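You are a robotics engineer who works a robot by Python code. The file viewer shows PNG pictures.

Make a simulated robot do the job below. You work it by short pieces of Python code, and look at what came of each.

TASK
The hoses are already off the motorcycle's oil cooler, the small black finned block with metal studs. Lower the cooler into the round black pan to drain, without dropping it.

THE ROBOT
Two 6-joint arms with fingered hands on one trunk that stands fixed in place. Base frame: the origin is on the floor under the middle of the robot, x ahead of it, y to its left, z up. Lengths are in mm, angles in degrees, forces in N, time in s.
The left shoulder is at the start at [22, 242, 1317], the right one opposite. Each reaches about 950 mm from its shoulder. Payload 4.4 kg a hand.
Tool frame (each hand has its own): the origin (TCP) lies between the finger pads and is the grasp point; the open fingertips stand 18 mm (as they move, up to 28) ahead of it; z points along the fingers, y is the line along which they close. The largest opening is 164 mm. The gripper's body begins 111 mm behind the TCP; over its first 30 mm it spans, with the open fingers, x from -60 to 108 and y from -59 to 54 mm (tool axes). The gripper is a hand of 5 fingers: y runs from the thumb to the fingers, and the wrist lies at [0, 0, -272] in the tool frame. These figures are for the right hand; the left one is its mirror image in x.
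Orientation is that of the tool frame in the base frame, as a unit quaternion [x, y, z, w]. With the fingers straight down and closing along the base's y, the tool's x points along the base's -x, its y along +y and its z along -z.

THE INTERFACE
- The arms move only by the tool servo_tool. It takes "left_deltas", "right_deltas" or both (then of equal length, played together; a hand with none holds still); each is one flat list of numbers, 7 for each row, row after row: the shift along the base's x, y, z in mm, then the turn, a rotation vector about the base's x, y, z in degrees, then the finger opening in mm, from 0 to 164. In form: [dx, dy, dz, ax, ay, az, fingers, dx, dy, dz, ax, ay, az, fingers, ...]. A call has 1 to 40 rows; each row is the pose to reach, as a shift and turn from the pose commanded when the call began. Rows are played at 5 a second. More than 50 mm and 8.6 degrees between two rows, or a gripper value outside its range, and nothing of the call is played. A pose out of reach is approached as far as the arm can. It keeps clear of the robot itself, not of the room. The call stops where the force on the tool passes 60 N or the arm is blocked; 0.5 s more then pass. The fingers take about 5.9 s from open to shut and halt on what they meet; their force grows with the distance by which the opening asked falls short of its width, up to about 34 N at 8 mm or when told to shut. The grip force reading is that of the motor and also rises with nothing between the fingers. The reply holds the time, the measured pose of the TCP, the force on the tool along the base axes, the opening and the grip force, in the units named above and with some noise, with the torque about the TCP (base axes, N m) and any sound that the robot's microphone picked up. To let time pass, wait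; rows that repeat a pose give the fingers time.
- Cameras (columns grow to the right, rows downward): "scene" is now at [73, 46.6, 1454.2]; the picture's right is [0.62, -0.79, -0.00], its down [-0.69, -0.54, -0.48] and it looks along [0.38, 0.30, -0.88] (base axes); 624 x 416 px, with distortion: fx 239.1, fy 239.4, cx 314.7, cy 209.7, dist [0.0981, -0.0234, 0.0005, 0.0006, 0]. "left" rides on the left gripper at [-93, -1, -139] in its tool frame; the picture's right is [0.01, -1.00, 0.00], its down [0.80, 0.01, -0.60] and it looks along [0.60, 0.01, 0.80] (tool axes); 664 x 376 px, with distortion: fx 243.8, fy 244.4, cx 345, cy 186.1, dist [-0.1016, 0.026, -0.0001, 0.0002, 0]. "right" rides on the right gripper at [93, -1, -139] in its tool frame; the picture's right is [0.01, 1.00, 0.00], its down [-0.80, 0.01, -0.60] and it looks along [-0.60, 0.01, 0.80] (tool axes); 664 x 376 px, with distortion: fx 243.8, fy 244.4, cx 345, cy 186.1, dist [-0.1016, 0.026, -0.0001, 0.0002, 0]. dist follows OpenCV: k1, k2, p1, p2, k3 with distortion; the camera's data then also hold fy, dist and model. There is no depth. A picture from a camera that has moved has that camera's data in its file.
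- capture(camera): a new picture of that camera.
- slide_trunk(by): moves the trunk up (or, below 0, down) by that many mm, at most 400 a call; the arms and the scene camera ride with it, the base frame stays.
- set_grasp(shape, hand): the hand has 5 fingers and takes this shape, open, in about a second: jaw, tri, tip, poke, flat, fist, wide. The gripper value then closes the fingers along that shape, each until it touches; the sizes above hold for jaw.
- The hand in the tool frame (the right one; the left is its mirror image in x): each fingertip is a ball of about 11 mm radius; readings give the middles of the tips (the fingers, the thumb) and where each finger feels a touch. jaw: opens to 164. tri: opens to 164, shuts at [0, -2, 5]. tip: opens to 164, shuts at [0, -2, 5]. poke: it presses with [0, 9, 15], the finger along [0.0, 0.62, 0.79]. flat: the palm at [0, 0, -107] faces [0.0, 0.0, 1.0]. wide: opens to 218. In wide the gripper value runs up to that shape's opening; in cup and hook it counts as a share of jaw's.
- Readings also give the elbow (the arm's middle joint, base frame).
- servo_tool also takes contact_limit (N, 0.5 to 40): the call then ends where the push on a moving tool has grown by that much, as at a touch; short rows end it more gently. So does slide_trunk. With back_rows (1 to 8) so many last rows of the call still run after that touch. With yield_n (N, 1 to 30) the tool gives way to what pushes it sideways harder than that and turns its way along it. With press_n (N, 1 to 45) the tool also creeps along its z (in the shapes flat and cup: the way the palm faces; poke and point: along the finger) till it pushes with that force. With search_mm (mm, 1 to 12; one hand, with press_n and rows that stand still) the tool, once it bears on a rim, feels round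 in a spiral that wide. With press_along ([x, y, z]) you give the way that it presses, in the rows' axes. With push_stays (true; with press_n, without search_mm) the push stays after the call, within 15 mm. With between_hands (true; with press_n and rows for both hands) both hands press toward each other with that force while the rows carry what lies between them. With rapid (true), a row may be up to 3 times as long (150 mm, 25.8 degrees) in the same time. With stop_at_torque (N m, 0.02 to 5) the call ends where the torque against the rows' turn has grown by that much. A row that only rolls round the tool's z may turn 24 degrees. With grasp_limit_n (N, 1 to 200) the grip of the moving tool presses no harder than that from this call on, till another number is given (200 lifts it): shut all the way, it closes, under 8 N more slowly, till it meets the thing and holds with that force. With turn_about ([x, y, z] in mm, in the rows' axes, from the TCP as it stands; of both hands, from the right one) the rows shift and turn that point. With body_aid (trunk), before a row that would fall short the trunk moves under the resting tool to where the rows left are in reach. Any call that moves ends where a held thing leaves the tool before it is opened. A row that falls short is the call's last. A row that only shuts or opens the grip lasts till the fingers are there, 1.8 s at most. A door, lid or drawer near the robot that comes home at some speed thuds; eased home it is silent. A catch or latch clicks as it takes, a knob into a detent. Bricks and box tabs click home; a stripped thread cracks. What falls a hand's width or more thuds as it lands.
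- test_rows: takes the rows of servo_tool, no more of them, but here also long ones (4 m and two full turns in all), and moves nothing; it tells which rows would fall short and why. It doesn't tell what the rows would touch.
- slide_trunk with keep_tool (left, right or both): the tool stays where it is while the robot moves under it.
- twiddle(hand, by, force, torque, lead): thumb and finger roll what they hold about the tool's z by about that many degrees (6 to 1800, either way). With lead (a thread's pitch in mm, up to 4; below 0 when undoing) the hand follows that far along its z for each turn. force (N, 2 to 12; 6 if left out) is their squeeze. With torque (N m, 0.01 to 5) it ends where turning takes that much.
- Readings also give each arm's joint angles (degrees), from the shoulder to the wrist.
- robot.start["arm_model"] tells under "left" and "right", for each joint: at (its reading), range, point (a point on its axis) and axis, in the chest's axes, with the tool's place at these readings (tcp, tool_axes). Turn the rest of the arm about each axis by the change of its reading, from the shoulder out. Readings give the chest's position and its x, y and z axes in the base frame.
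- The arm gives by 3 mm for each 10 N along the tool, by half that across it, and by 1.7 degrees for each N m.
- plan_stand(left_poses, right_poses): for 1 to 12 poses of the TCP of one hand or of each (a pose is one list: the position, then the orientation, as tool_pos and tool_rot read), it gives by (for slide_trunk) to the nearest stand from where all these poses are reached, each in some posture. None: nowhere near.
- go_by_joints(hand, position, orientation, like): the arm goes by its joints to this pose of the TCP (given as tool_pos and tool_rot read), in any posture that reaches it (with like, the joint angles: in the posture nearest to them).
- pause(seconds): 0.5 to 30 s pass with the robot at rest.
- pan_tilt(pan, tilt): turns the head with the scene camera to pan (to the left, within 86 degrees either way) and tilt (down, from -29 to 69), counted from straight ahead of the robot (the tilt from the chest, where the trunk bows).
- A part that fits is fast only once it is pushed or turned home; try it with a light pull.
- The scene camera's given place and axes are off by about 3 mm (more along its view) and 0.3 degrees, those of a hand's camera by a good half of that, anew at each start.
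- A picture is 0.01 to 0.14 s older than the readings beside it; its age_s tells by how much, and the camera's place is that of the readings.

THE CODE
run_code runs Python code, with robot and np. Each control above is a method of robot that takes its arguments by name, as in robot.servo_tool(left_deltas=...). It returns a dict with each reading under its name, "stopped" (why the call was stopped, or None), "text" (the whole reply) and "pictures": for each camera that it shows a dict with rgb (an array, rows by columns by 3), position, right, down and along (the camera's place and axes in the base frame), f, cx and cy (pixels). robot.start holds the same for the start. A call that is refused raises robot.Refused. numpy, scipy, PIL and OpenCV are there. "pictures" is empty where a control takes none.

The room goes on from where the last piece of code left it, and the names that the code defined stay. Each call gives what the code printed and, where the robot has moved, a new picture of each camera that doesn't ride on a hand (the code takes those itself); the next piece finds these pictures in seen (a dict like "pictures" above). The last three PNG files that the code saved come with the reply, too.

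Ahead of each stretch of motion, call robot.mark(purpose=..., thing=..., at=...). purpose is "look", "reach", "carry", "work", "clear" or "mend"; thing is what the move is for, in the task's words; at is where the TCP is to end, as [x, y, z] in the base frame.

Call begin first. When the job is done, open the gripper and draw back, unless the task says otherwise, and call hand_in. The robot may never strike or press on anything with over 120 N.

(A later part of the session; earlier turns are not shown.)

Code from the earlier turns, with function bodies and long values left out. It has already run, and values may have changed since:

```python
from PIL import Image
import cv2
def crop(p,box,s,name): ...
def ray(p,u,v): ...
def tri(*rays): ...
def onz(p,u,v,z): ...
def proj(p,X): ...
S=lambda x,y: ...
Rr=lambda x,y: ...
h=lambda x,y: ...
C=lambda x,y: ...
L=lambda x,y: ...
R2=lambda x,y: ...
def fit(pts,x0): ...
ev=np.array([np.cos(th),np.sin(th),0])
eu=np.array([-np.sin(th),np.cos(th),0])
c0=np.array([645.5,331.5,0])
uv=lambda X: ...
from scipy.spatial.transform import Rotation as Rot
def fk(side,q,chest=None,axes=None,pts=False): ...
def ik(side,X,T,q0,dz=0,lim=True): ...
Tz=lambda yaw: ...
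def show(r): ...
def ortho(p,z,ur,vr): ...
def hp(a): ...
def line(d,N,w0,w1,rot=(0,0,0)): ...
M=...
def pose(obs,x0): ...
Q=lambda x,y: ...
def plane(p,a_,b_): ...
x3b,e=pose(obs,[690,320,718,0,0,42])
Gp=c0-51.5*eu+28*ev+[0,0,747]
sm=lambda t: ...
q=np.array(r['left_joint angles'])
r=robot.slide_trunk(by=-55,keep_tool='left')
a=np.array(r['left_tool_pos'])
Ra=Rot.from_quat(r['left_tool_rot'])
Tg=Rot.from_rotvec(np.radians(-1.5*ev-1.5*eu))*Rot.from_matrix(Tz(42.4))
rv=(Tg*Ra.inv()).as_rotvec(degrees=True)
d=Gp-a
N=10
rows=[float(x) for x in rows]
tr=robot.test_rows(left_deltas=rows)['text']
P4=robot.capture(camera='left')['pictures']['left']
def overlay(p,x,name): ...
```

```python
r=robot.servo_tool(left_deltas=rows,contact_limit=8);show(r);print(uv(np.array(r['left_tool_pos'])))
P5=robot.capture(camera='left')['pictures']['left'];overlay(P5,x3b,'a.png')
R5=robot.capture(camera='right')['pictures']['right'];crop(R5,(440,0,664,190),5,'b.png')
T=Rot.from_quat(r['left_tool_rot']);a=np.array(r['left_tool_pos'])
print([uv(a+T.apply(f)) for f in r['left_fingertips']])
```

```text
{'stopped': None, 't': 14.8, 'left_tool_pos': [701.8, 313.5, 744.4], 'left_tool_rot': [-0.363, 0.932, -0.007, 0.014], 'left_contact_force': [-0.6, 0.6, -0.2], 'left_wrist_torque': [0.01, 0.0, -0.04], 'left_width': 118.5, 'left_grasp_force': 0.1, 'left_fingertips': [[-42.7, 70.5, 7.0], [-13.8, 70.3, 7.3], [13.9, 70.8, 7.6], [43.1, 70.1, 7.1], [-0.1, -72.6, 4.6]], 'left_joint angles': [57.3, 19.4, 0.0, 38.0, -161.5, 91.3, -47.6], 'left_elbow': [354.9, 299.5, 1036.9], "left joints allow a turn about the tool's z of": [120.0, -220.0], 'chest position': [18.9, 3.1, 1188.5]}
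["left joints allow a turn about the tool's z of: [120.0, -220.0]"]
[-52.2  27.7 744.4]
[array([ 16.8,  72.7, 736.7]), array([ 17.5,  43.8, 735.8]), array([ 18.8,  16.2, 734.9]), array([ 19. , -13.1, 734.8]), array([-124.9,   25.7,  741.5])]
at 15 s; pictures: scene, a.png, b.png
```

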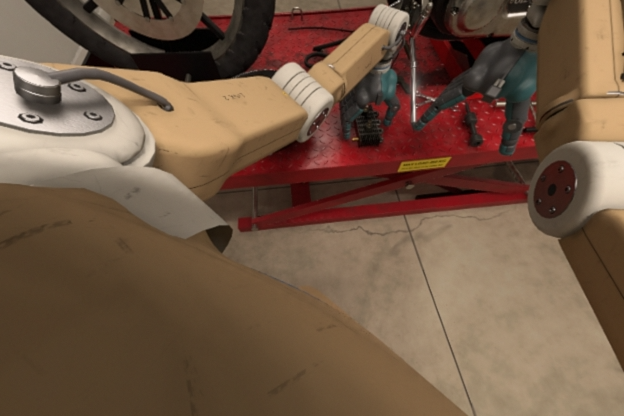

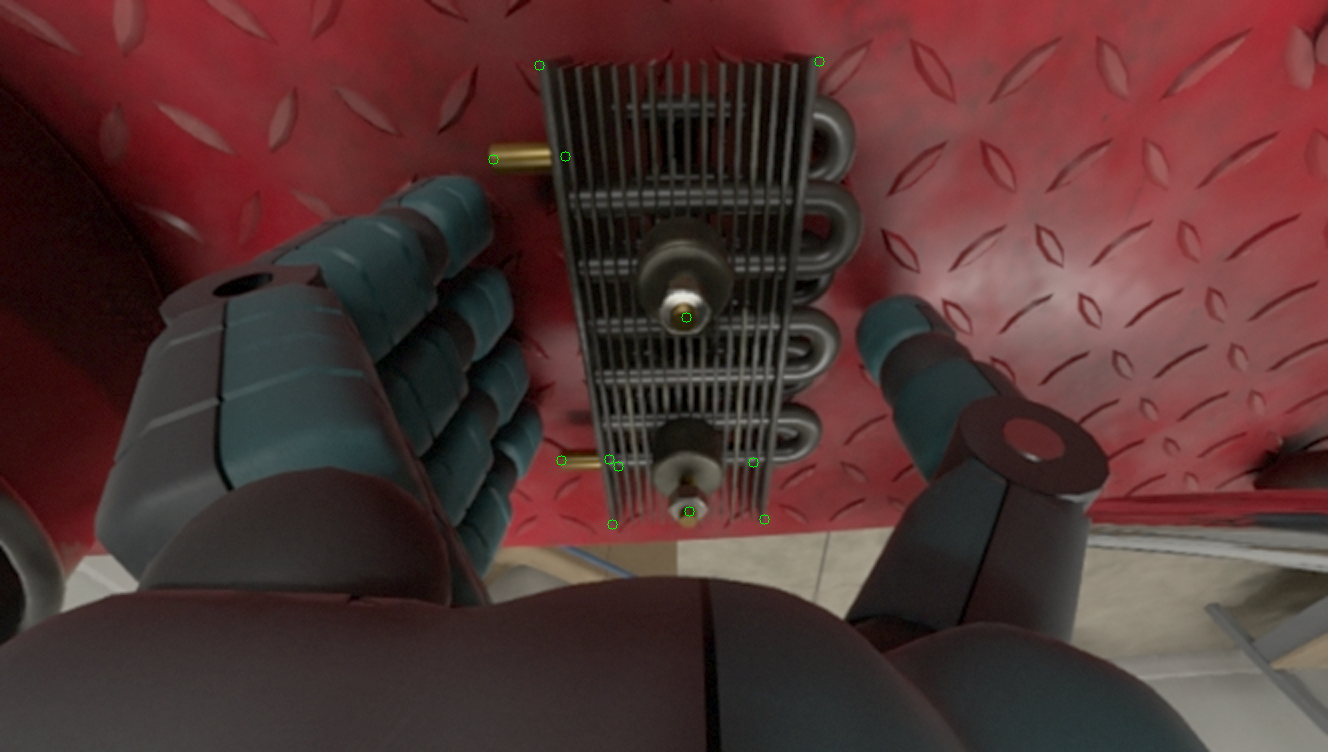

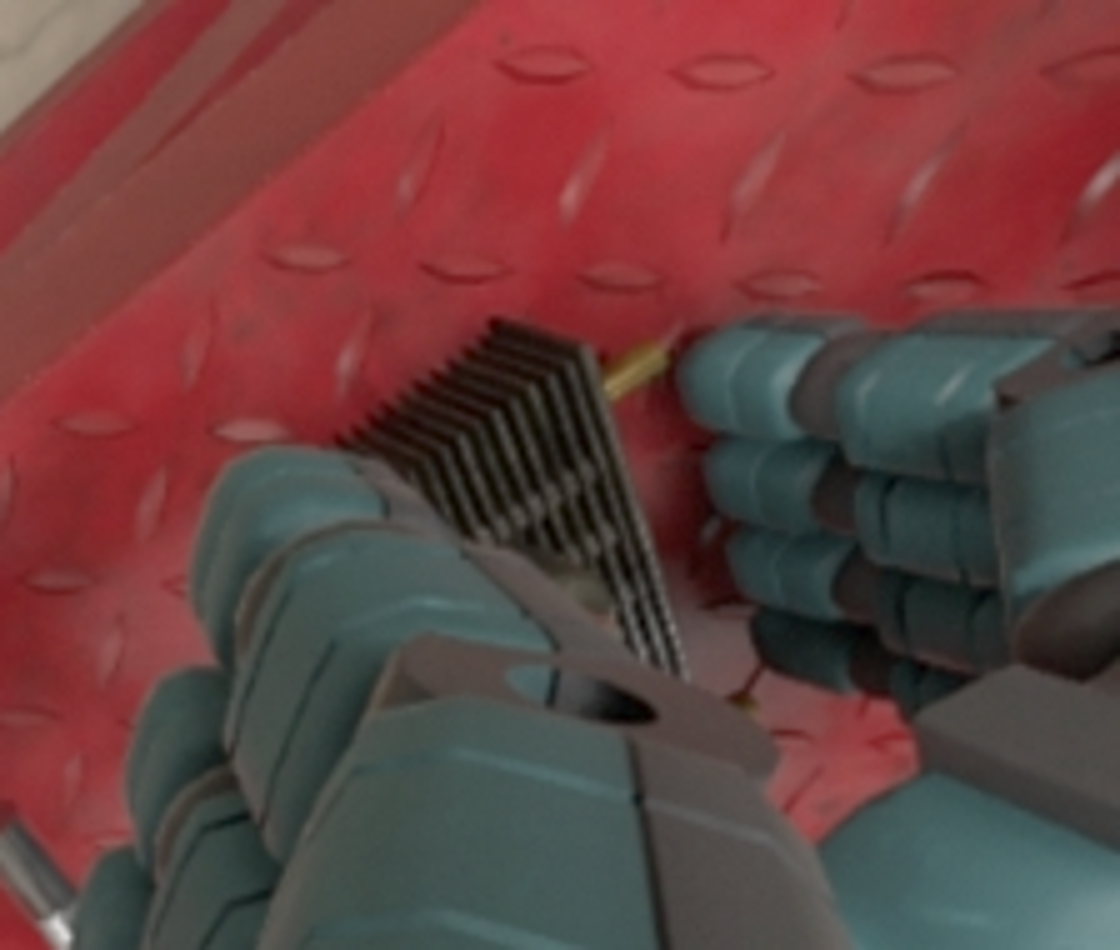

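```python
s=-3*eu
rows=[*(s*.6),0,0,0,96, *s,0,0,0,70, *s,0,0,0,50, *s,0,0,0,50]
r=robot.servo_tool(left_deltas=[float(x) for x in rows]);show(r);print(uv(np.array(r['left_tool_pos'])))
P6=robot.capture(camera='left')['pictures']['left'];overlay(P6,x3b,'a.png')
R6=robot.capture(camera='right')['pictures']['right'];crop(R6,(440,0,664,190),5,'b.png')
T=Rot.from_quat(r['left_tool_rot']);a=np.array(r['left_tool_pos'])
print([uv(a+T.apply(f)) for f in r['left_fingertips']])
```

```text
{'stopped': None, 't': 17.2, 'left_tool_pos': [702.2, 312.3, 744.2], 'left_tool_rot': [-0.362, 0.932, -0.005, 0.013], 'left_contact_force': [-0.2, 1.1, -2.0], 'left_mean force': [0.77, -0.26, -0.52], 'left_wrist_torque': [0.07, 0.0, 0.04], 'left_width': 78.2, 'left_grasp_force': 34.1, 'left_fingertips': [[-43.1, 46.4, 7.4], [-13.8, 46.9, 7.2], [13.6, 47.9, 7.0], [41.8, 46.7, 6.6], [-0.1, -57.3, 2.8]], 'left_touch': [[-44.7, 38.4, 4.2], [-14.4, 38.1, 5.9], [13.0, 40.1, 4.3], [43.1, 37.9, 6.7], [1.8, -48.6, -1.1]], 'left_joint angles': [57.8, 19.2, 0.0, 37.2, -161.8, 91.0, -47.6], 'left_elbow': [357.0, 299.9, 1035.2], "left joints allow a turn about the tool's z of": [120.0, -220.0], 'chest position': [20.5, 2.6, 1189.5]}
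["left joints allow a turn about the tool's z of: [120.0, -220.0]"]
[-53.3  27.2 744.2]
[array([ -8.5,  71.9, 736.8]), array([ -7.1,  42.6, 736.4]), array([ -5.2,  15.3, 736. ]), array([ -5.5, -13. , 735.9]), array([-110.7,   25.5,  742.5])]
at 17 s; pictures: scene, a.png, b.png
```

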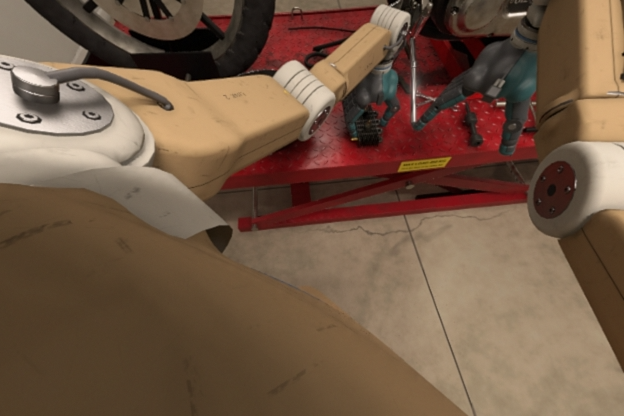

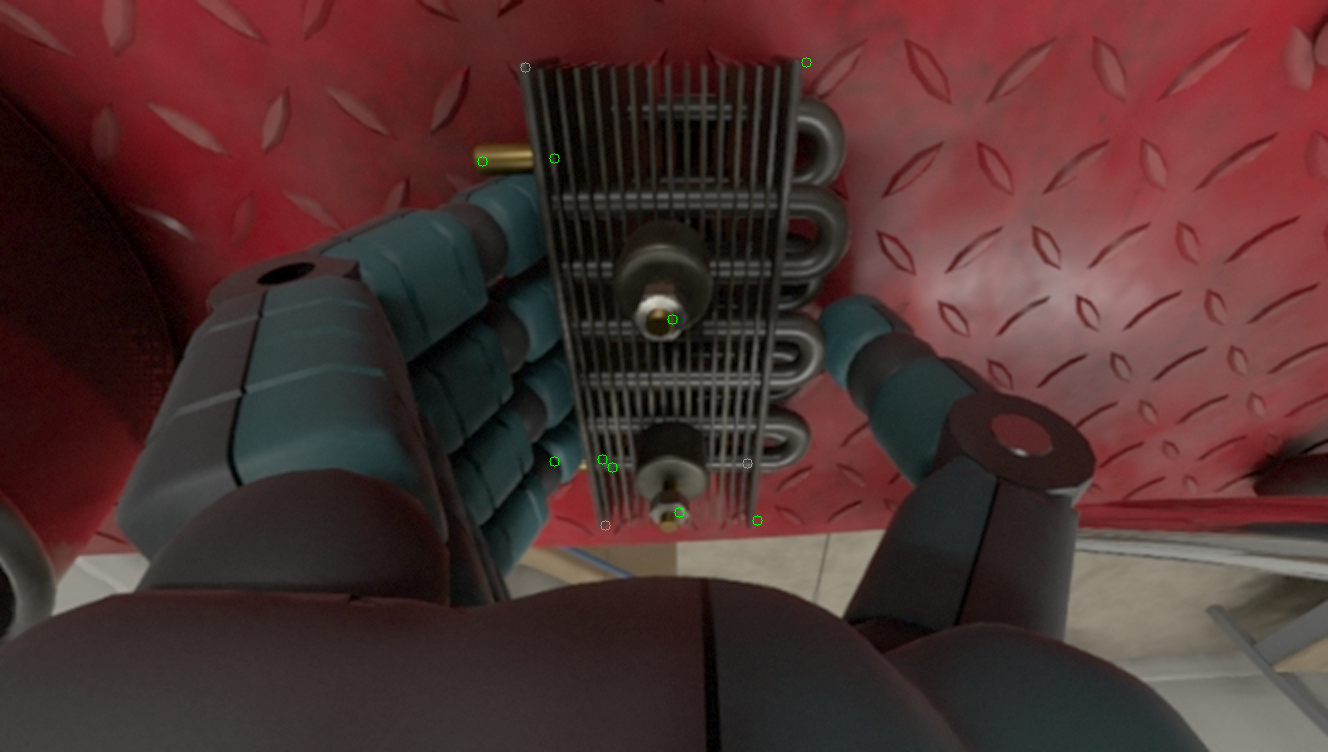

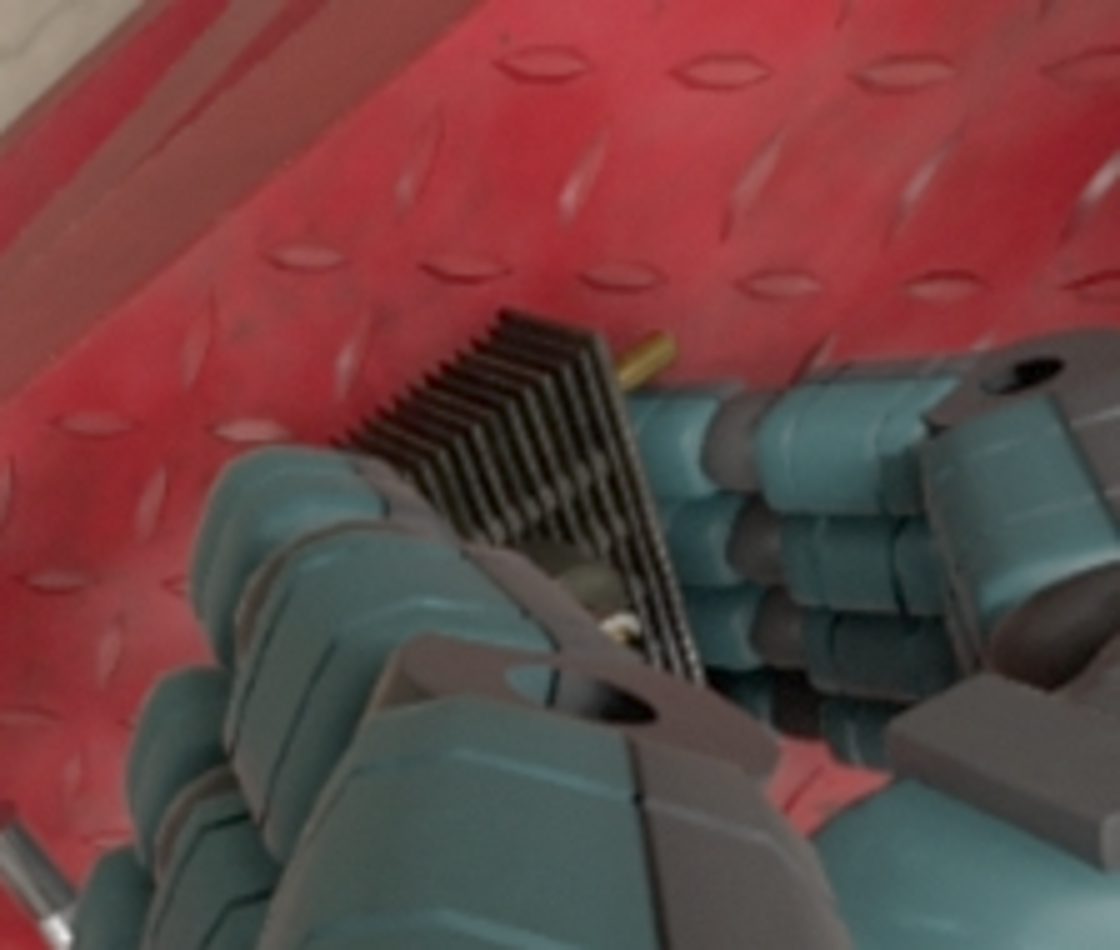

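```python
robot.mark(purpose='carry',thing='oil cooler',at=[519,591,752])
r=robot.servo_tool(left_deltas=line(np.array([0,0,35])+5*eu,5,50,50));show(r);print(uv(np.array(r['left_tool_pos'])))
P7=robot.capture(camera='left')['pictures']['left'];crop(P7,(0,0,664,376),2,'a.png')
R7=robot.capture(camera='right')['pictures']['right'];crop(R7,(440,0,664,190),5,'b.png')
```

```text
{'stopped': None, 't': 19.2, 'left_tool_pos': [698.6, 316.1, 781.3], 'left_tool_rot': [-0.363, 0.932, -0.007, 0.014], 'left_contact_force': [-0.3, -0.6, -6.1], 'left_wrist_torque': [-0.02, -0.01, 0.02], 'left_width': 78.2, 'left_grasp_force': 34.5, 'left_fingertips': [[-43.1, 46.4, 7.4], [-13.8, 46.9, 7.2], [13.6, 47.9, 7.0], [41.8, 46.7, 6.6], [-0.1, -57.3, 2.8]], 'left_touch': [[-43.7, 37.8, 5.0], [-14.2, 38.8, 5.3], [13.5, 39.5, 4.1], [43.0, 37.6, 7.4], [1.2, -48.3, -0.2]], 'left_joint angles': [56.6, 20.7, 0.0, 45.4, -160.6, 97.8, -46.3], 'left_elbow': [354.6, 309.1, 1032.9], "left joints allow a turn about the tool's z of": [120.0, -220.0], 'chest position': [20.6, 2.8, 1189.6]}
["left joints allow a turn about the tool's z of: [120.0, -220.0]"]
[-48.1  27.2 781.3]
at 19 s; pictures: scene, a.png, b.png
```

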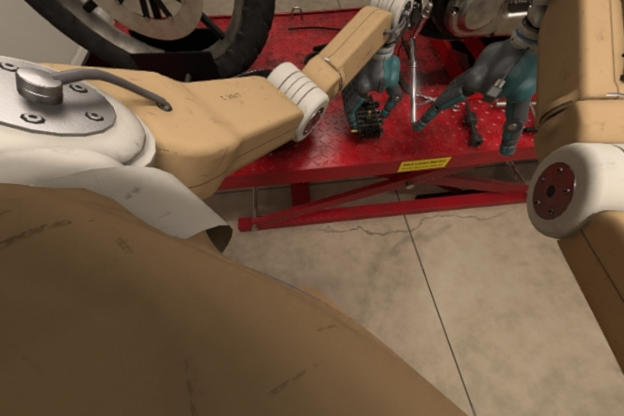

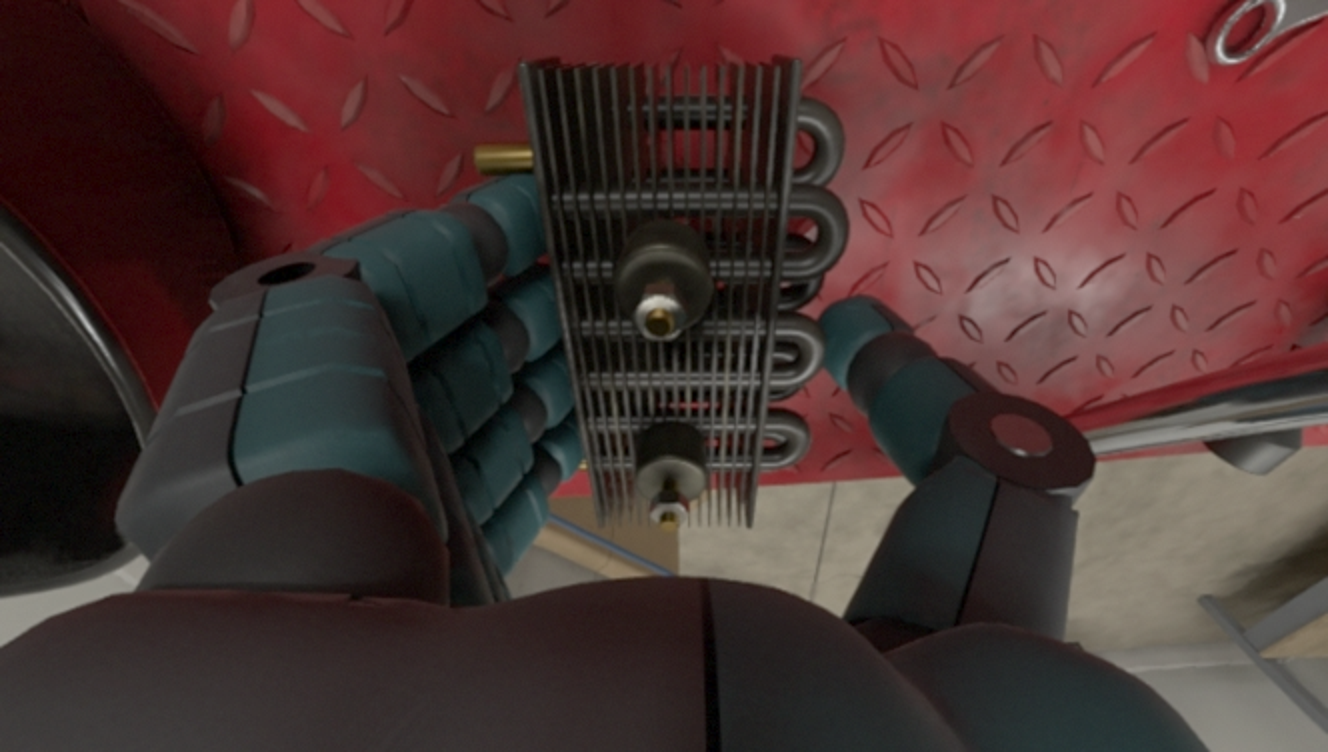

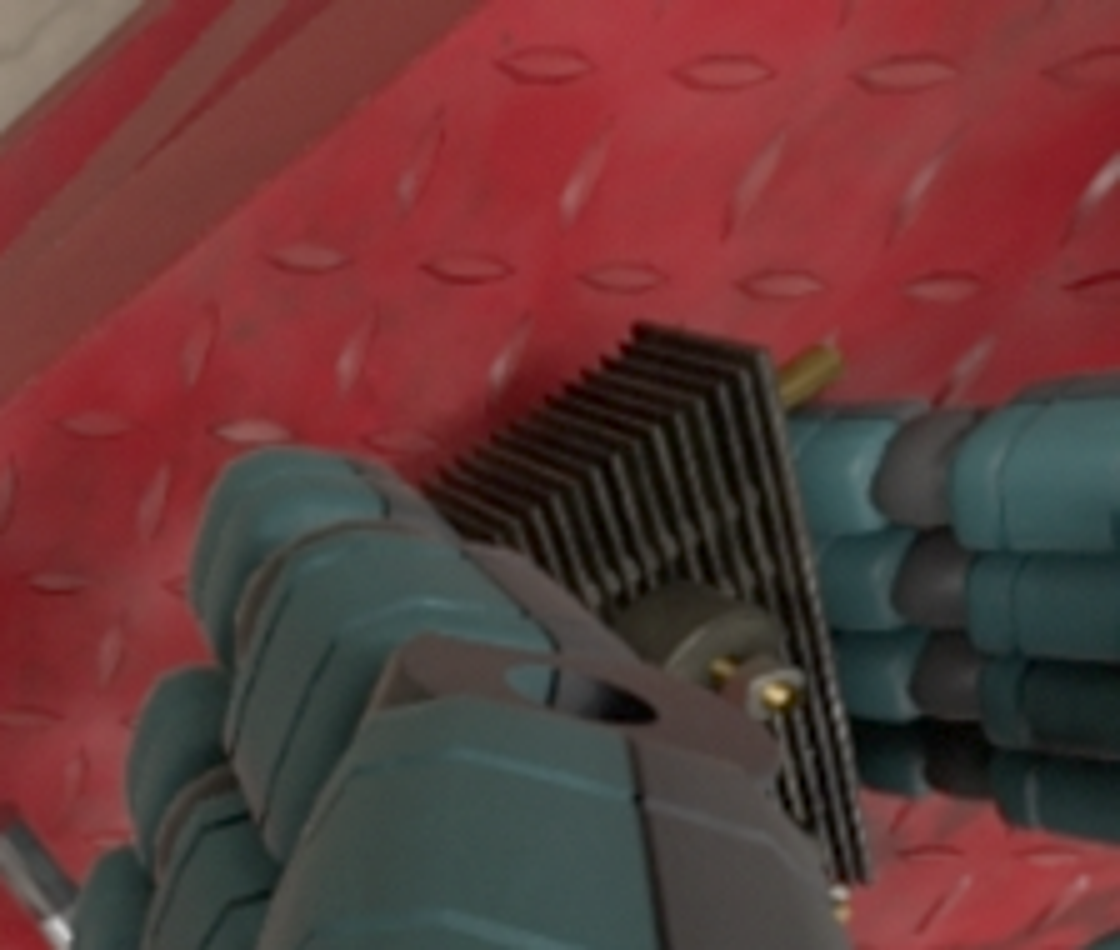

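```python
a=np.array(r['left_tool_pos']);Ra=Rot.from_quat(r['left_tool_rot'])
E=np.array([519,591,0.]);N=20
def carry(tilt):
    rows=[];info=[];q=np.array(r['left_joint angles'])
    for i in range(1,N+1):
        t=i/N;s=sm((t-0.1)/0.8)
        z=a[2]+(875-a[2])*sm(t/0.36)-45*sm((t-0.74)/0.26)
        X=np.r_[a[:2]+(E[:2]-a[:2])*s,z]
        w=sm(t/0.4)*(1-sm((t-0.55)/0.45))
        rv=-tilt*w*eu
        rows+=[*(X-a),*rv,50]
        q,e=ik('left',X,(Rot.from_rotvec(rv,degrees=True)*Ra).as_matrix(),q,-127,lim=False)
        info.append((uv(X),np.hypot(X[0]-517,X[1]-594).round(),q.round()))
    return [float(x) for x in rows],info
rows,info=carry(5)
for i in info:print(*i)
tr=robot.test_rows(left_deltas=rows)['text'];print(tr)
if 'fall short' not in tr:
    r=robot.servo_tool(left_deltas=rows);show(r)
    P8=robot.capture(camera='left')['pictures']['left'];crop(P8,(0,0,664,376),2,'a.png')
```

```text
[-48.1  27.2 786.2] 332.0 [  60.   20.    0.   34. -161.   92.  -49.]
[-48.1  27.2 799. ] 332.0 [  60.   20.    0.   37. -161.   95.  -48.]
[-44.5  28.  816.5] 328.0 [  59.   21.    0.   42. -161.   98.  -47.]
[-34.3  30.  835.9] 318.0 [  57.   22.    0.   48. -161.  102.  -46.]
[-18.4  33.1 854.1] 302.0 [  55.   24.    0.   54. -160.  105.  -46.]
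[  2.2  37.2 868.1] 281.0 [  53.   26.    0.   60. -159.  108.  -46.]
[ 26.6  42.  874.8] 256.0 [  51.   29.    0.   64. -157.  110.  -46.]
[ 53.8  47.3 875. ] 228.0 [  48.   32.    0.   68. -154.  111.  -46.]
[ 82.9  53.1 875. ] 198.0 [  45.   35.    0.   71. -151.  112.  -47.]
[113.  59. 875.] 168.0 [  43.   39.    0.   73. -147.  111.  -47.]
[143.   64.9 875. ] 137.0 [  40.   42.    0.   75. -143.  111.  -48.]
[172.1  70.6 875. ] 108.0 [  37.   46.    0.   76. -140.  110.  -48.]
[199.3  76.  875. ] 80.0 [  35.   49.    0.   76. -136.  109.  -49.]
[223.7  80.8 875. ] 55.0 [  34.   52.    0.   75. -133.  108.  -50.]
[244.3  84.8 874.8] 34.0 [  32.   55.    0.   74. -130.  107.  -52.]
[260.2  88.  868.9] 18.0 [  31.   56.    0.   73. -129.  106.  -53.]
[270.5  90.  857.7] 7.0 [  30.   57.    0.   71. -128.  105.  -55.]
[274.1  90.7 844.8] 4.0 [  30.   56.    0.   69. -129.  104.  -56.]
[274.1  90.7 834.4] 4.0 [  30.   55.    0.   68. -129.  103.  -57.]
[274.1  90.7 830. ] 4.0 [  30.   55.    0.   68. -130.  103.  -57.]
every row is in reach
left fingertips at the last pose, as now bent (base frame): [[520.0, 654.0, 822.0], [498.0, 635.0, 821.0], [478.0, 616.0, 820.0], [456.0, 596.0, 820.0], [558.0, 547.0, 827.0]]
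{'stopped': None, 't': 23.5, 'left_tool_pos': [519.0, 590.5, 829.4], 'left_tool_rot': [-0.36, 0.933, -0.008, 0.017], 'left_contact_force': [0.5, 0.6, -4.8], 'left_wrist_torque': [-0.04, -0.03, 0.01], 'left_width': 78.1, 'left_grasp_force': 34.8, 'left_fingertips': [[-43.1, 46.4, 7.4], [-13.8, 46.9, 7.2], [13.6, 47.9, 7.0], [41.8, 46.7, 6.6], [-0.1, -57.3, 2.8]], 'left_touch': [[-43.6, 37.7, 5.5], [-14.0, 38.2, 5.7], [12.0, 40.2, 4.3], [43.9, 37.8, 6.8], [1.2, -48.1, -1.0]], 'left_joint angles': [27.4, 57.9, 0.0, 73.8, -125.1, 102.5, -53.6], 'left_elbow': [185.0, 529.8, 1040.9], "left joints allow a turn about the tool's z of": [110.0, -220.0], 'chest position': [18.1, 6.5, 1188.7]}
["left joints allow a turn about the tool's z of: [110.0, -220.0]"]
at 24 s; pictures: scene, a.png
```

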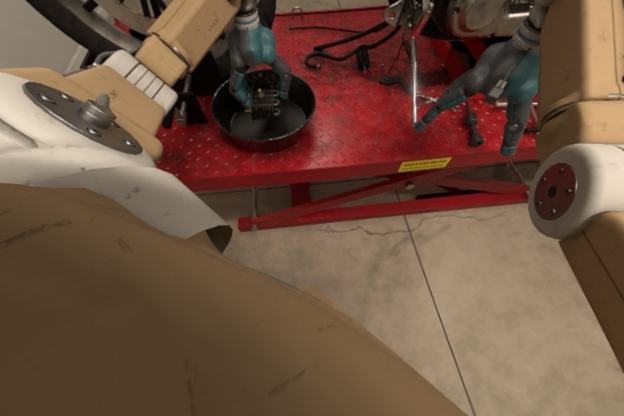

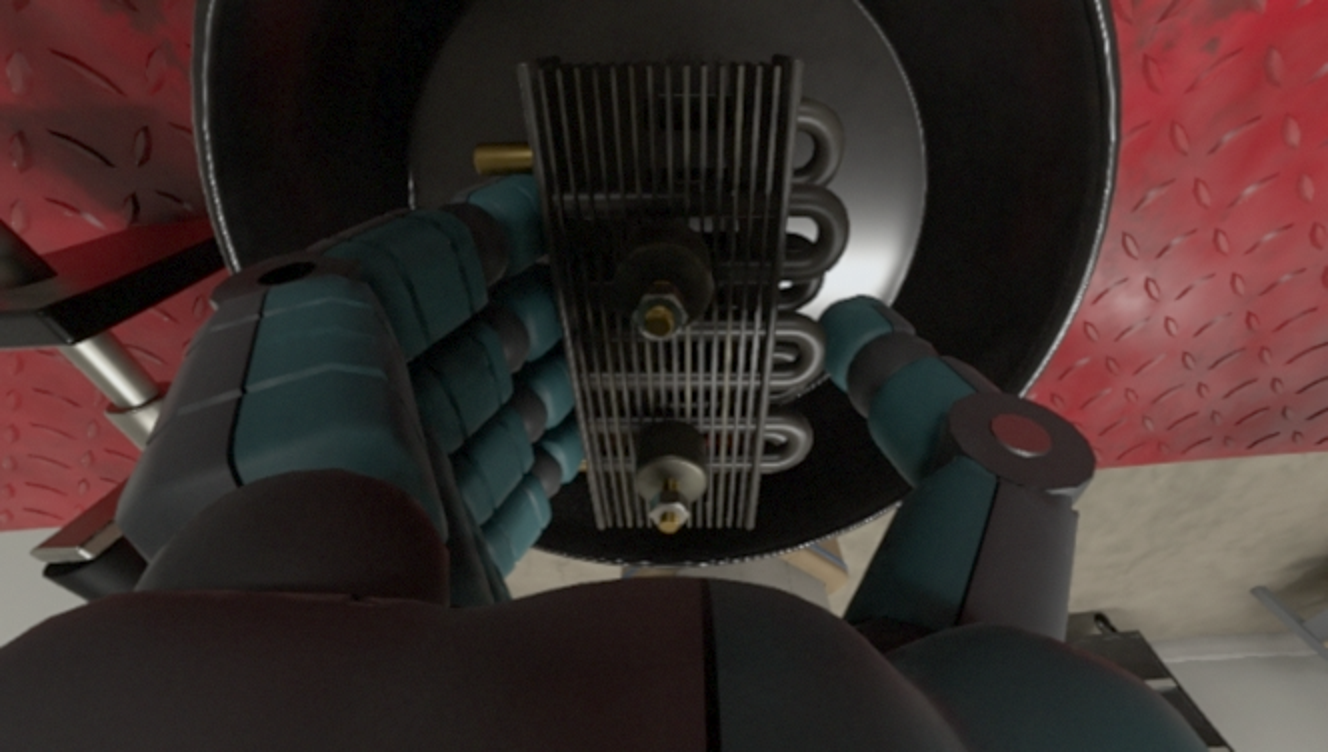

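```python
dzs=list(np.arange(5,66,5))+[69,72]+list(np.arange(74,91,2))
rows=[]
for z in dzs: rows+=[0,0,-float(z),0,0,0,50]
tr=robot.test_rows(left_deltas=rows)['text'];print(tr)
if 'fall short' not in tr:
    r=robot.servo_tool(left_deltas=rows,contact_limit=5);show(r)
    P9=robot.capture(camera='left')['pictures']['left'];crop(P9,(0,0,664,376),2,'a.png')
    crop(robot.capture(camera='scene')['pictures']['scene'],(190,30,340,170),7,'b.png')
```

```text
every row is in reach
left fingertips at the last pose, as now bent (base frame): [[520.0, 654.0, 732.0], [498.0, 635.0, 731.0], [478.0, 616.0, 730.0], [456.0, 596.0, 730.0], [558.0, 547.0, 737.0]]
{'stopped': "stopped in row 22 (left hand): the force on the tool changed by as much as was asked; the commanded pose now lies on the row's line, as far along as the tool got", 't': 28.4, 'left_tool_pos': [518.5, 589.6, 747.3], 'left_tool_rot': [-0.36, 0.933, -0.007, 0.015], 'left_contact_force': [-0.6, 0.6, -4.7], 'left_wrist_torque': [0.07, 0.06, -0.03], 'left_width': 78.1, 'left_grasp_force': 34.6, 'left_fingertips': [[-43.1, 46.4, 7.4], [-13.8, 46.9, 7.2], [13.6, 47.9, 7.0], [41.8, 46.7, 6.6], [-0.1, -57.3, 2.8]], 'left_touch': [[-44.8, 38.1, 5.0], [-13.7, 37.5, 5.8], [12.8, 40.4, 3.9], [43.2, 37.9, 7.3], [1.8, -48.3, -1.4]], 'left_joint angles': [25.3, 51.4, 0.0, 67.6, -131.6, 95.3, -57.8], 'left_elbow': [185.2, 506.4, 1004.3], "left joints allow a turn about the tool's z of": [110.0, -230.0], 'chest position': [17.8, 6.0, 1188.7]}
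["left joints allow a turn about the tool's z of: [110.0, -230.0]", "stopped in row 22 (left hand): the force on the tool changed by as much as was asked; the commanded pose now lies on the row's line, as far along as the tool got"]
at 28 s; pictures: scene, a.png, b.png
```

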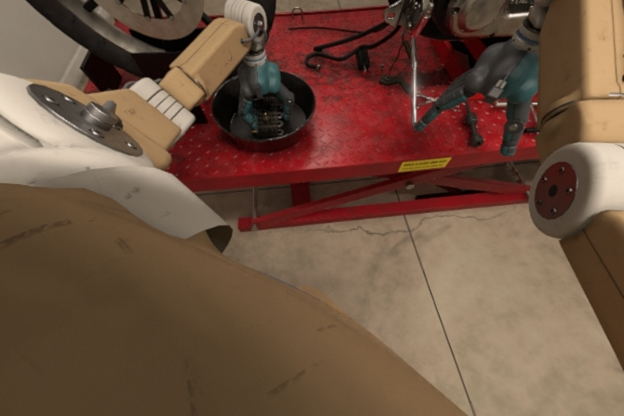

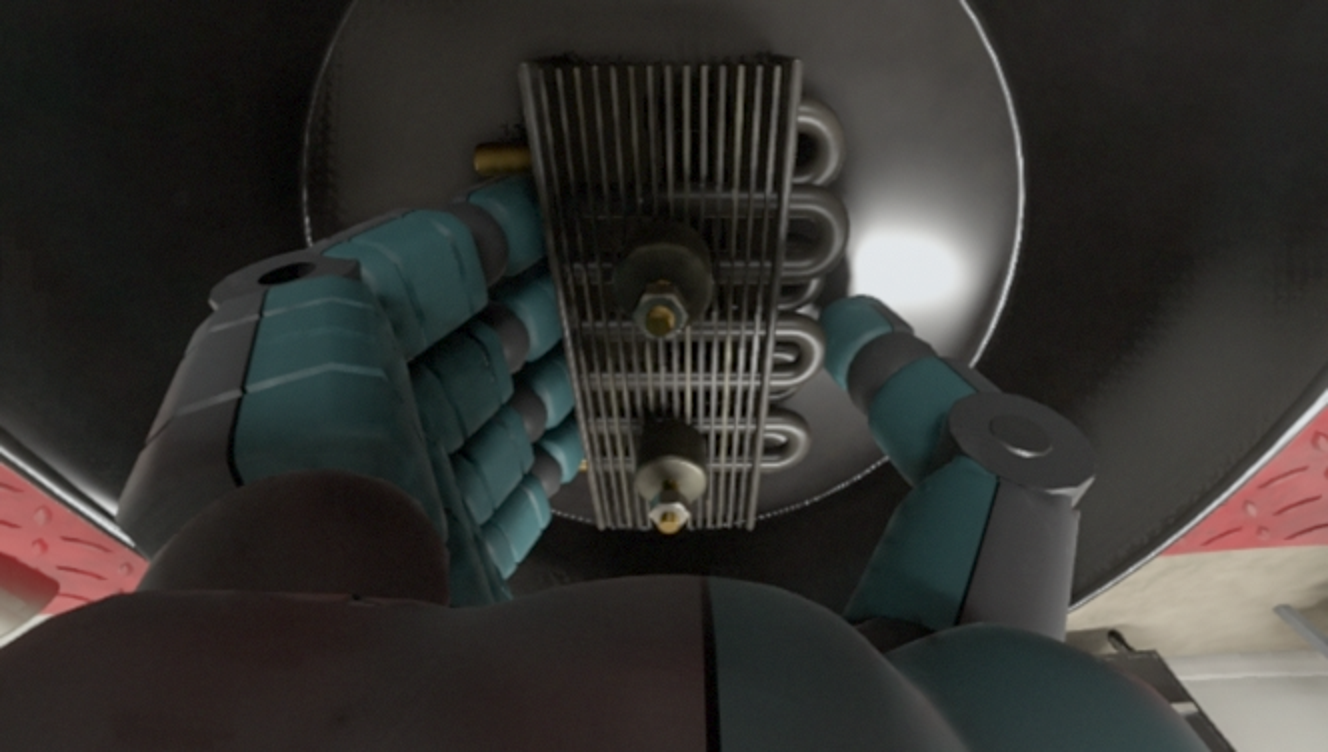

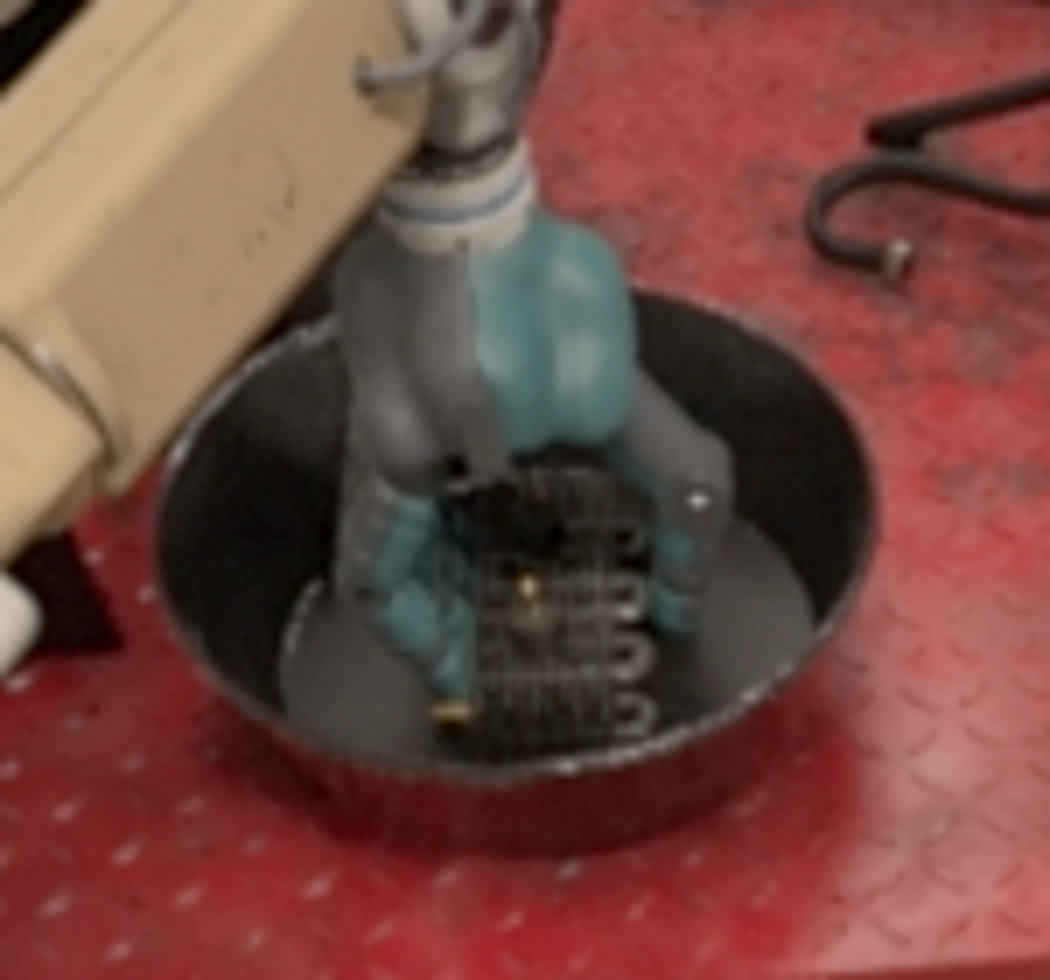

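```python
r=robot.servo_tool(left_deltas=[0,0,-1.5,0,0,0,50]);show(r)
if r['left_contact_force'][2]>-3.5:
    robot.mark(purpose='clear',thing='oil cooler',at=[470,545,900])
    r=robot.servo_tool(left_deltas=[0,0,0,0,0,0,118]);show(r)
P10=robot.capture(camera='left')['pictures']['left'];crop(P10,(0,0,664,376),2,'a.png')
```

```text
{'stopped': None, 't': 29.0, 'left_tool_pos': [518.3, 590.6, 748.7], 'left_tool_rot': [-0.361, 0.932, -0.007, 0.015], 'left_contact_force': [0.5, -0.1, 0.6], 'left_wrist_torque': [0.13, 0.21, 0.03], 'left_width': 78.1, 'left_grasp_force': 34.1, 'left_fingertips': [[-43.1, 46.4, 7.4], [-13.8, 46.9, 7.2], [13.6, 47.9, 7.0], [41.8, 46.7, 6.6], [-0.1, -57.3, 2.8]], 'left_touch': [[-43.9, 37.9, 5.1], [-13.7, 38.3, 5.6], [12.4, 40.7, 5.1], [43.4, 37.9, 6.5], [0.7, -48.1, -1.1]], 'left_joint angles': [25.4, 51.4, 0.0, 67.3, -131.6, 95.2, -58.0], 'left_elbow': [185.2, 506.4, 1004.3], "left joints allow a turn about the tool's z of": [110.0, -230.0], 'chest position': [18.0, 6.1, 1190.7]}
["left joints allow a turn about the tool's z of: [110.0, -230.0]"]
{'stopped': None, 't': 31.4, 'left_tool_pos': [519.0, 589.3, 749.6], 'left_tool_rot': [-0.36, 0.933, -0.005, 0.012], 'left_contact_force': [0.0, 0.0, 0.2], 'left_mean force': [-0.39, -0.14, -1.46], 'left_wrist_torque': [0.02, 0.01, 0.01], 'left_width': 119.6, 'left_grasp_force': 0.0, 'left_fingertips': [[-43.2, 70.8, 6.9], [-14.0, 72.5, 7.0], [13.2, 71.6, 6.8], [42.7, 71.2, 7.3], [0.1, -74.1, 3.2]], 'left_joint angles': [25.6, 51.3, 0.0, 67.2, -131.9, 95.7, -58.0], 'left_elbow': [186.4, 507.2, 1004.2], "left joints allow a turn about the tool's z of": [110.0, -230.0], 'chest position': [17.9, 6.2, 1190.6]}
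["left joints allow a turn about the tool's z of: [110.0, -230.0]"]
at 31 s; pictures: scene, a.png
```

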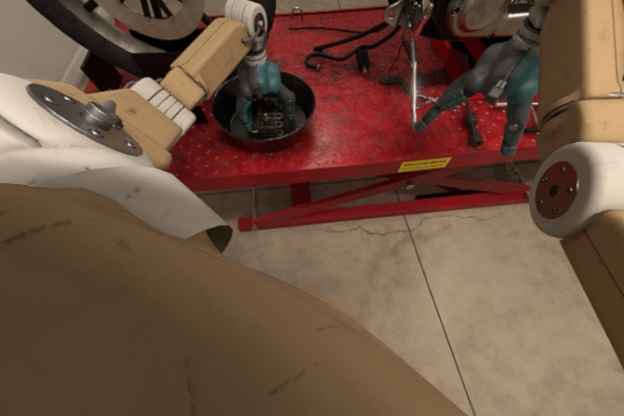

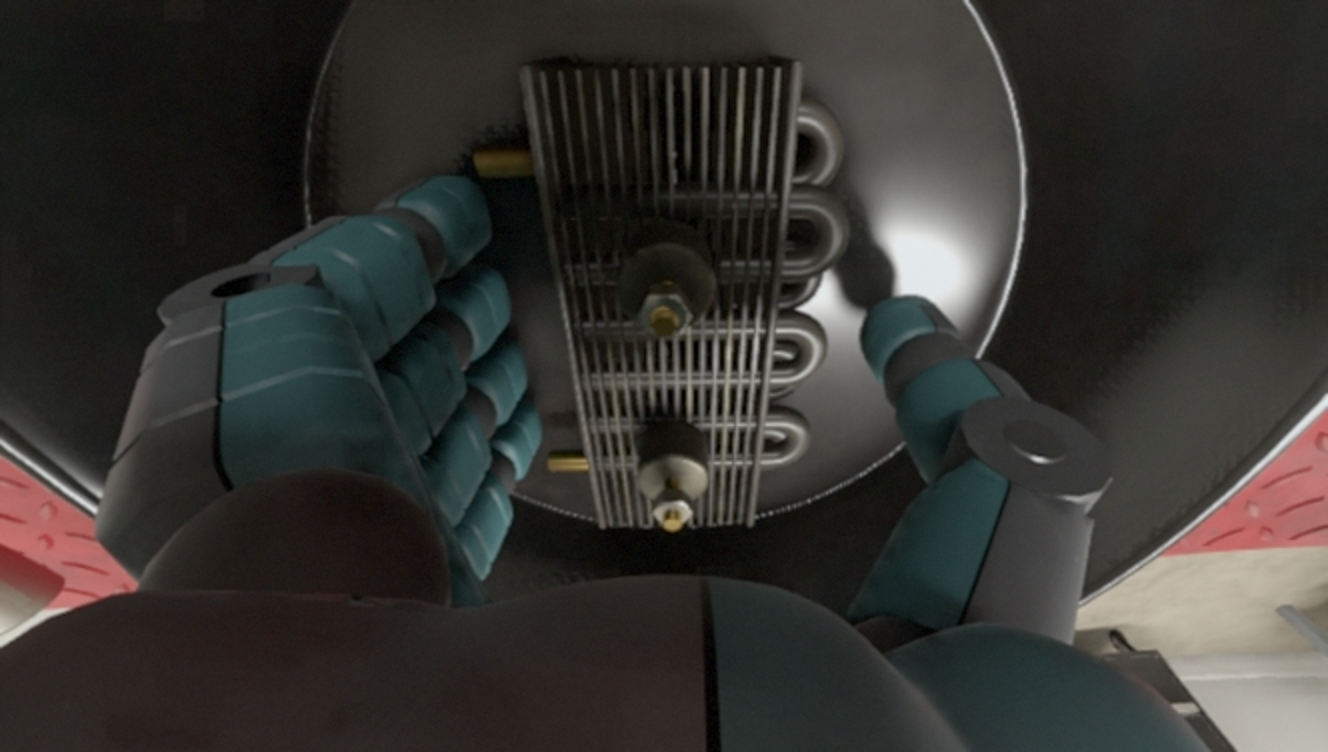

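```python
a=np.array(r['left_tool_pos']);E=np.array([440,540,960.]);N=11;rows=[]
robot.mark(purpose='clear',thing='oil cooler',at=[440,540,960])
for i in range(1,N+1):
    t=i/N;s=sm((t-0.4)/0.6)
    rows+=[*((E-a)[:2]*s),(E-a)[2]*sm(t),0,0,0,118+32*sm((t-0.2)/0.7)]
rows=[float(x) for x in rows]
tr=robot.test_rows(left_deltas=rows)['text'];print(tr)
if 'fall short' not in tr:
    r=robot.servo_tool(left_deltas=rows);show(r)
    crop(robot.capture(camera='left')['pictures']['left'],(0,0,664,376),2,'a.png')
    Sf=robot.capture(camera='scene')['pictures']['scene']
    im=cv2.resize(Sf['rgb'],None,fx=4,fy=4,interpolation=cv2.INTER_CUBIC);im=((im/255.)**.7*255).astype(np.uint8)
    for an in np.linspace(0,2*np.pi,24,endpoint=False):
        u_,v_=proj(Sf,[516.2+163*np.cos(an),593.2+163*np.sin(an),809])[0]*4+2;cv2.circle(im,(int(u_),int(v_)),2,(0,255,0),-1)
    Image.fromarray(im[0:800,600:2300]).save('b.png')
```

```text
every row is in reach
left fingertips at the last pose, as now bent (base frame): [[425.0, 623.0, 949.0], [403.0, 603.0, 948.0], [382.0, 584.0, 948.0], [361.0, 565.0, 947.0], [490.0, 486.0, 956.0]]
{'stopped': None, 't': 34.0, 'left_tool_pos': [440.9, 539.4, 955.8], 'left_tool_rot': [-0.361, 0.933, -0.007, 0.015], 'left_contact_force': [0.3, -0.7, -0.1], 'left_wrist_torque': [-0.01, 0.0, -0.01], 'left_width': 150.4, 'left_grasp_force': 0.0, 'left_fingertips': [[-42.8, 87.1, 6.6], [-13.8, 86.8, 7.4], [13.4, 86.9, 7.5], [43.4, 86.5, 7.2], [0.6, -89.3, 2.6]], 'left_joint angles': [17.7, 80.9, 0.0, 99.2, -96.7, 103.8, -33.1], 'left_elbow': [112.1, 585.9, 1146.8], "left joints allow a turn about the tool's z of": [130.0, -200.0], 'chest position': [17.1, 4.5, 1190.8]}
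["left joints allow a turn about the tool's z of: [130.0, -200.0]"]
at 34 s; pictures: scene, a.png, b.png
```

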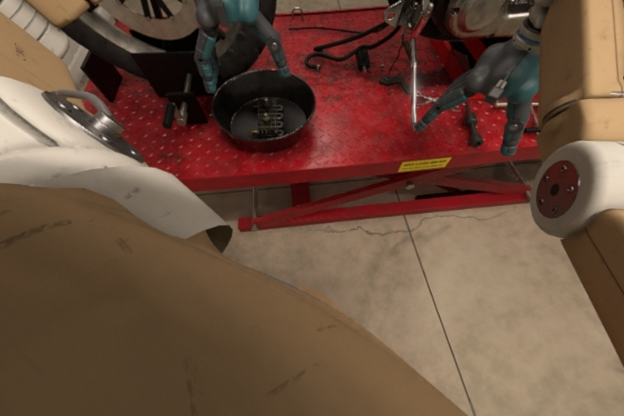

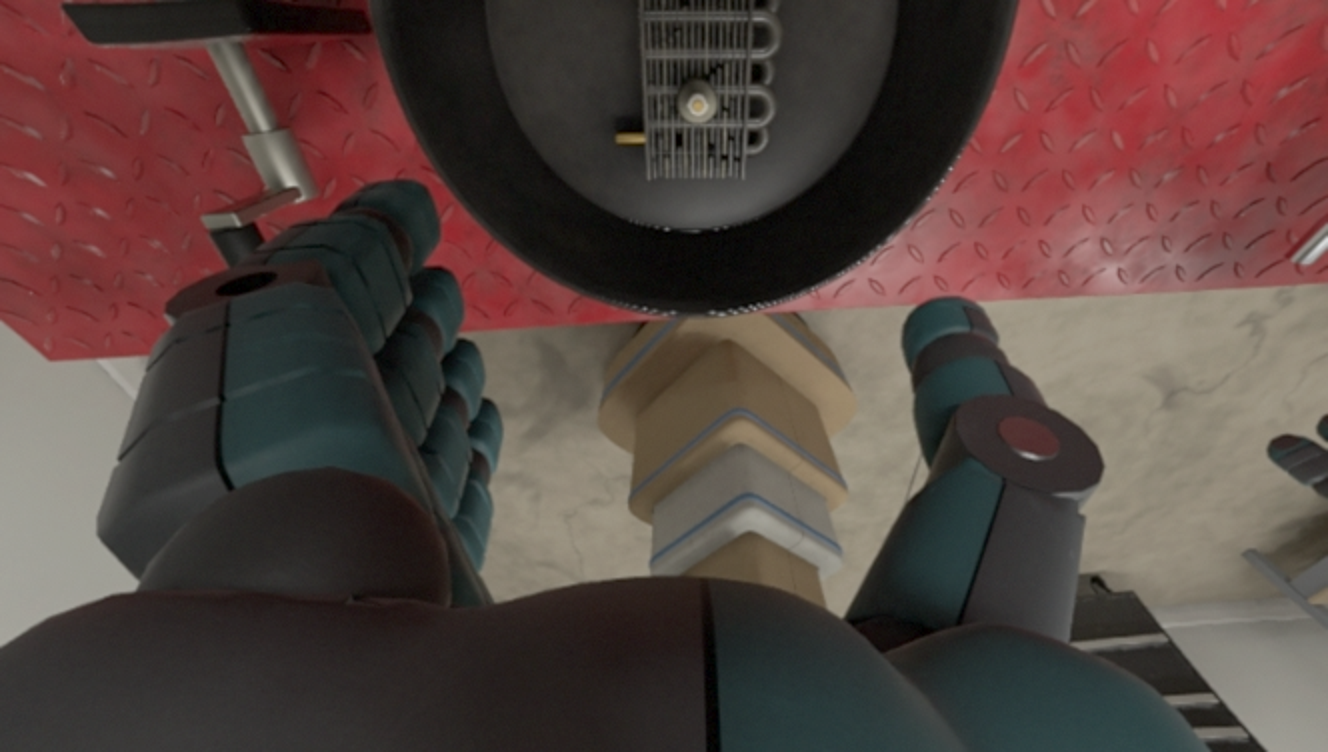

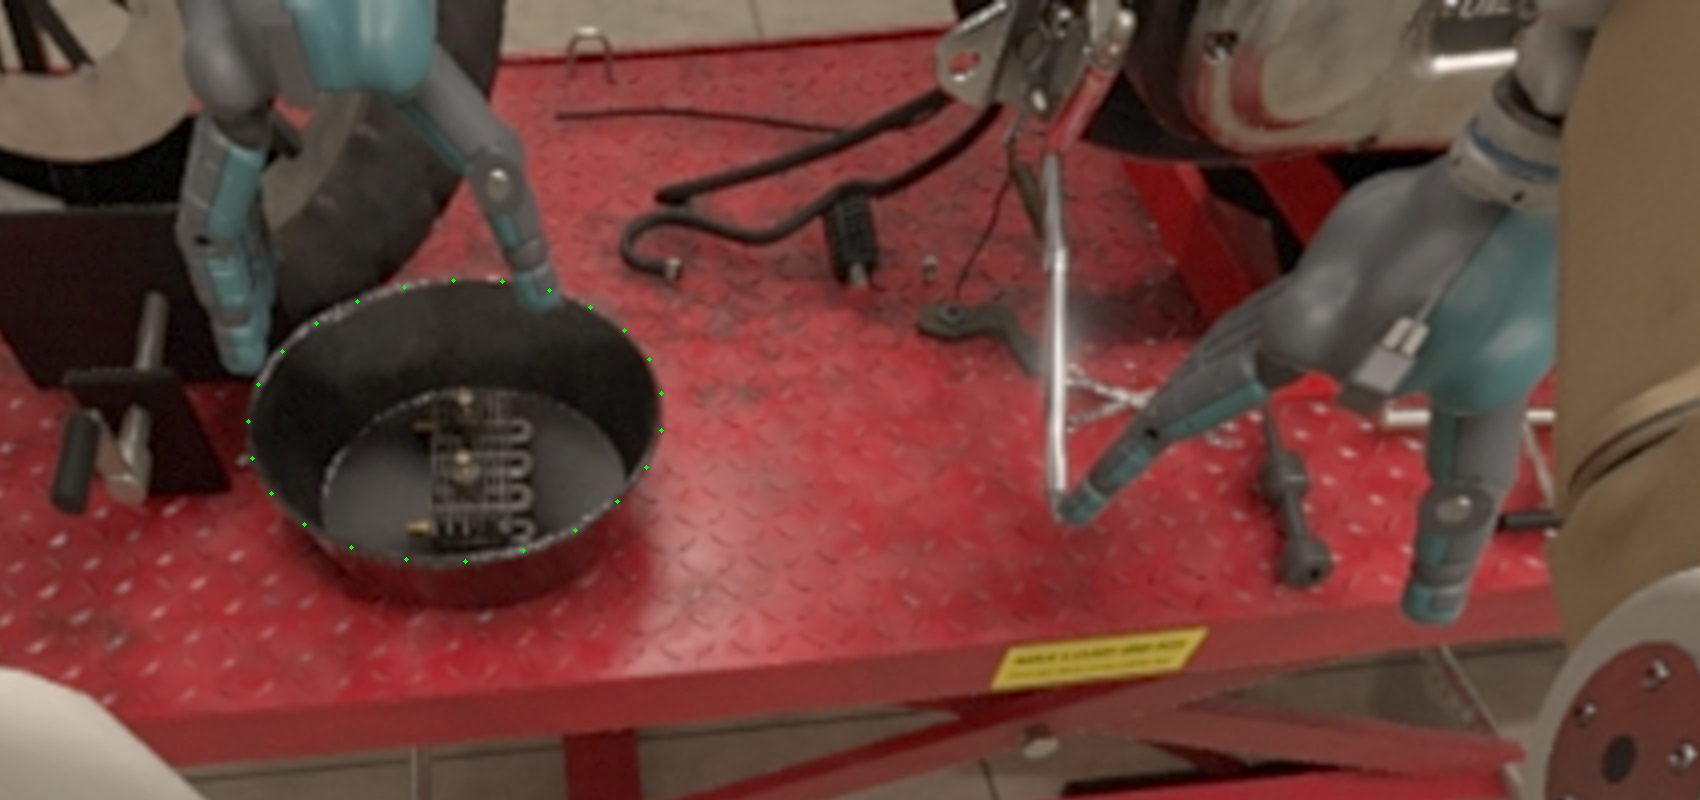

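Request:
hand_in()

```text
Handed in.
```

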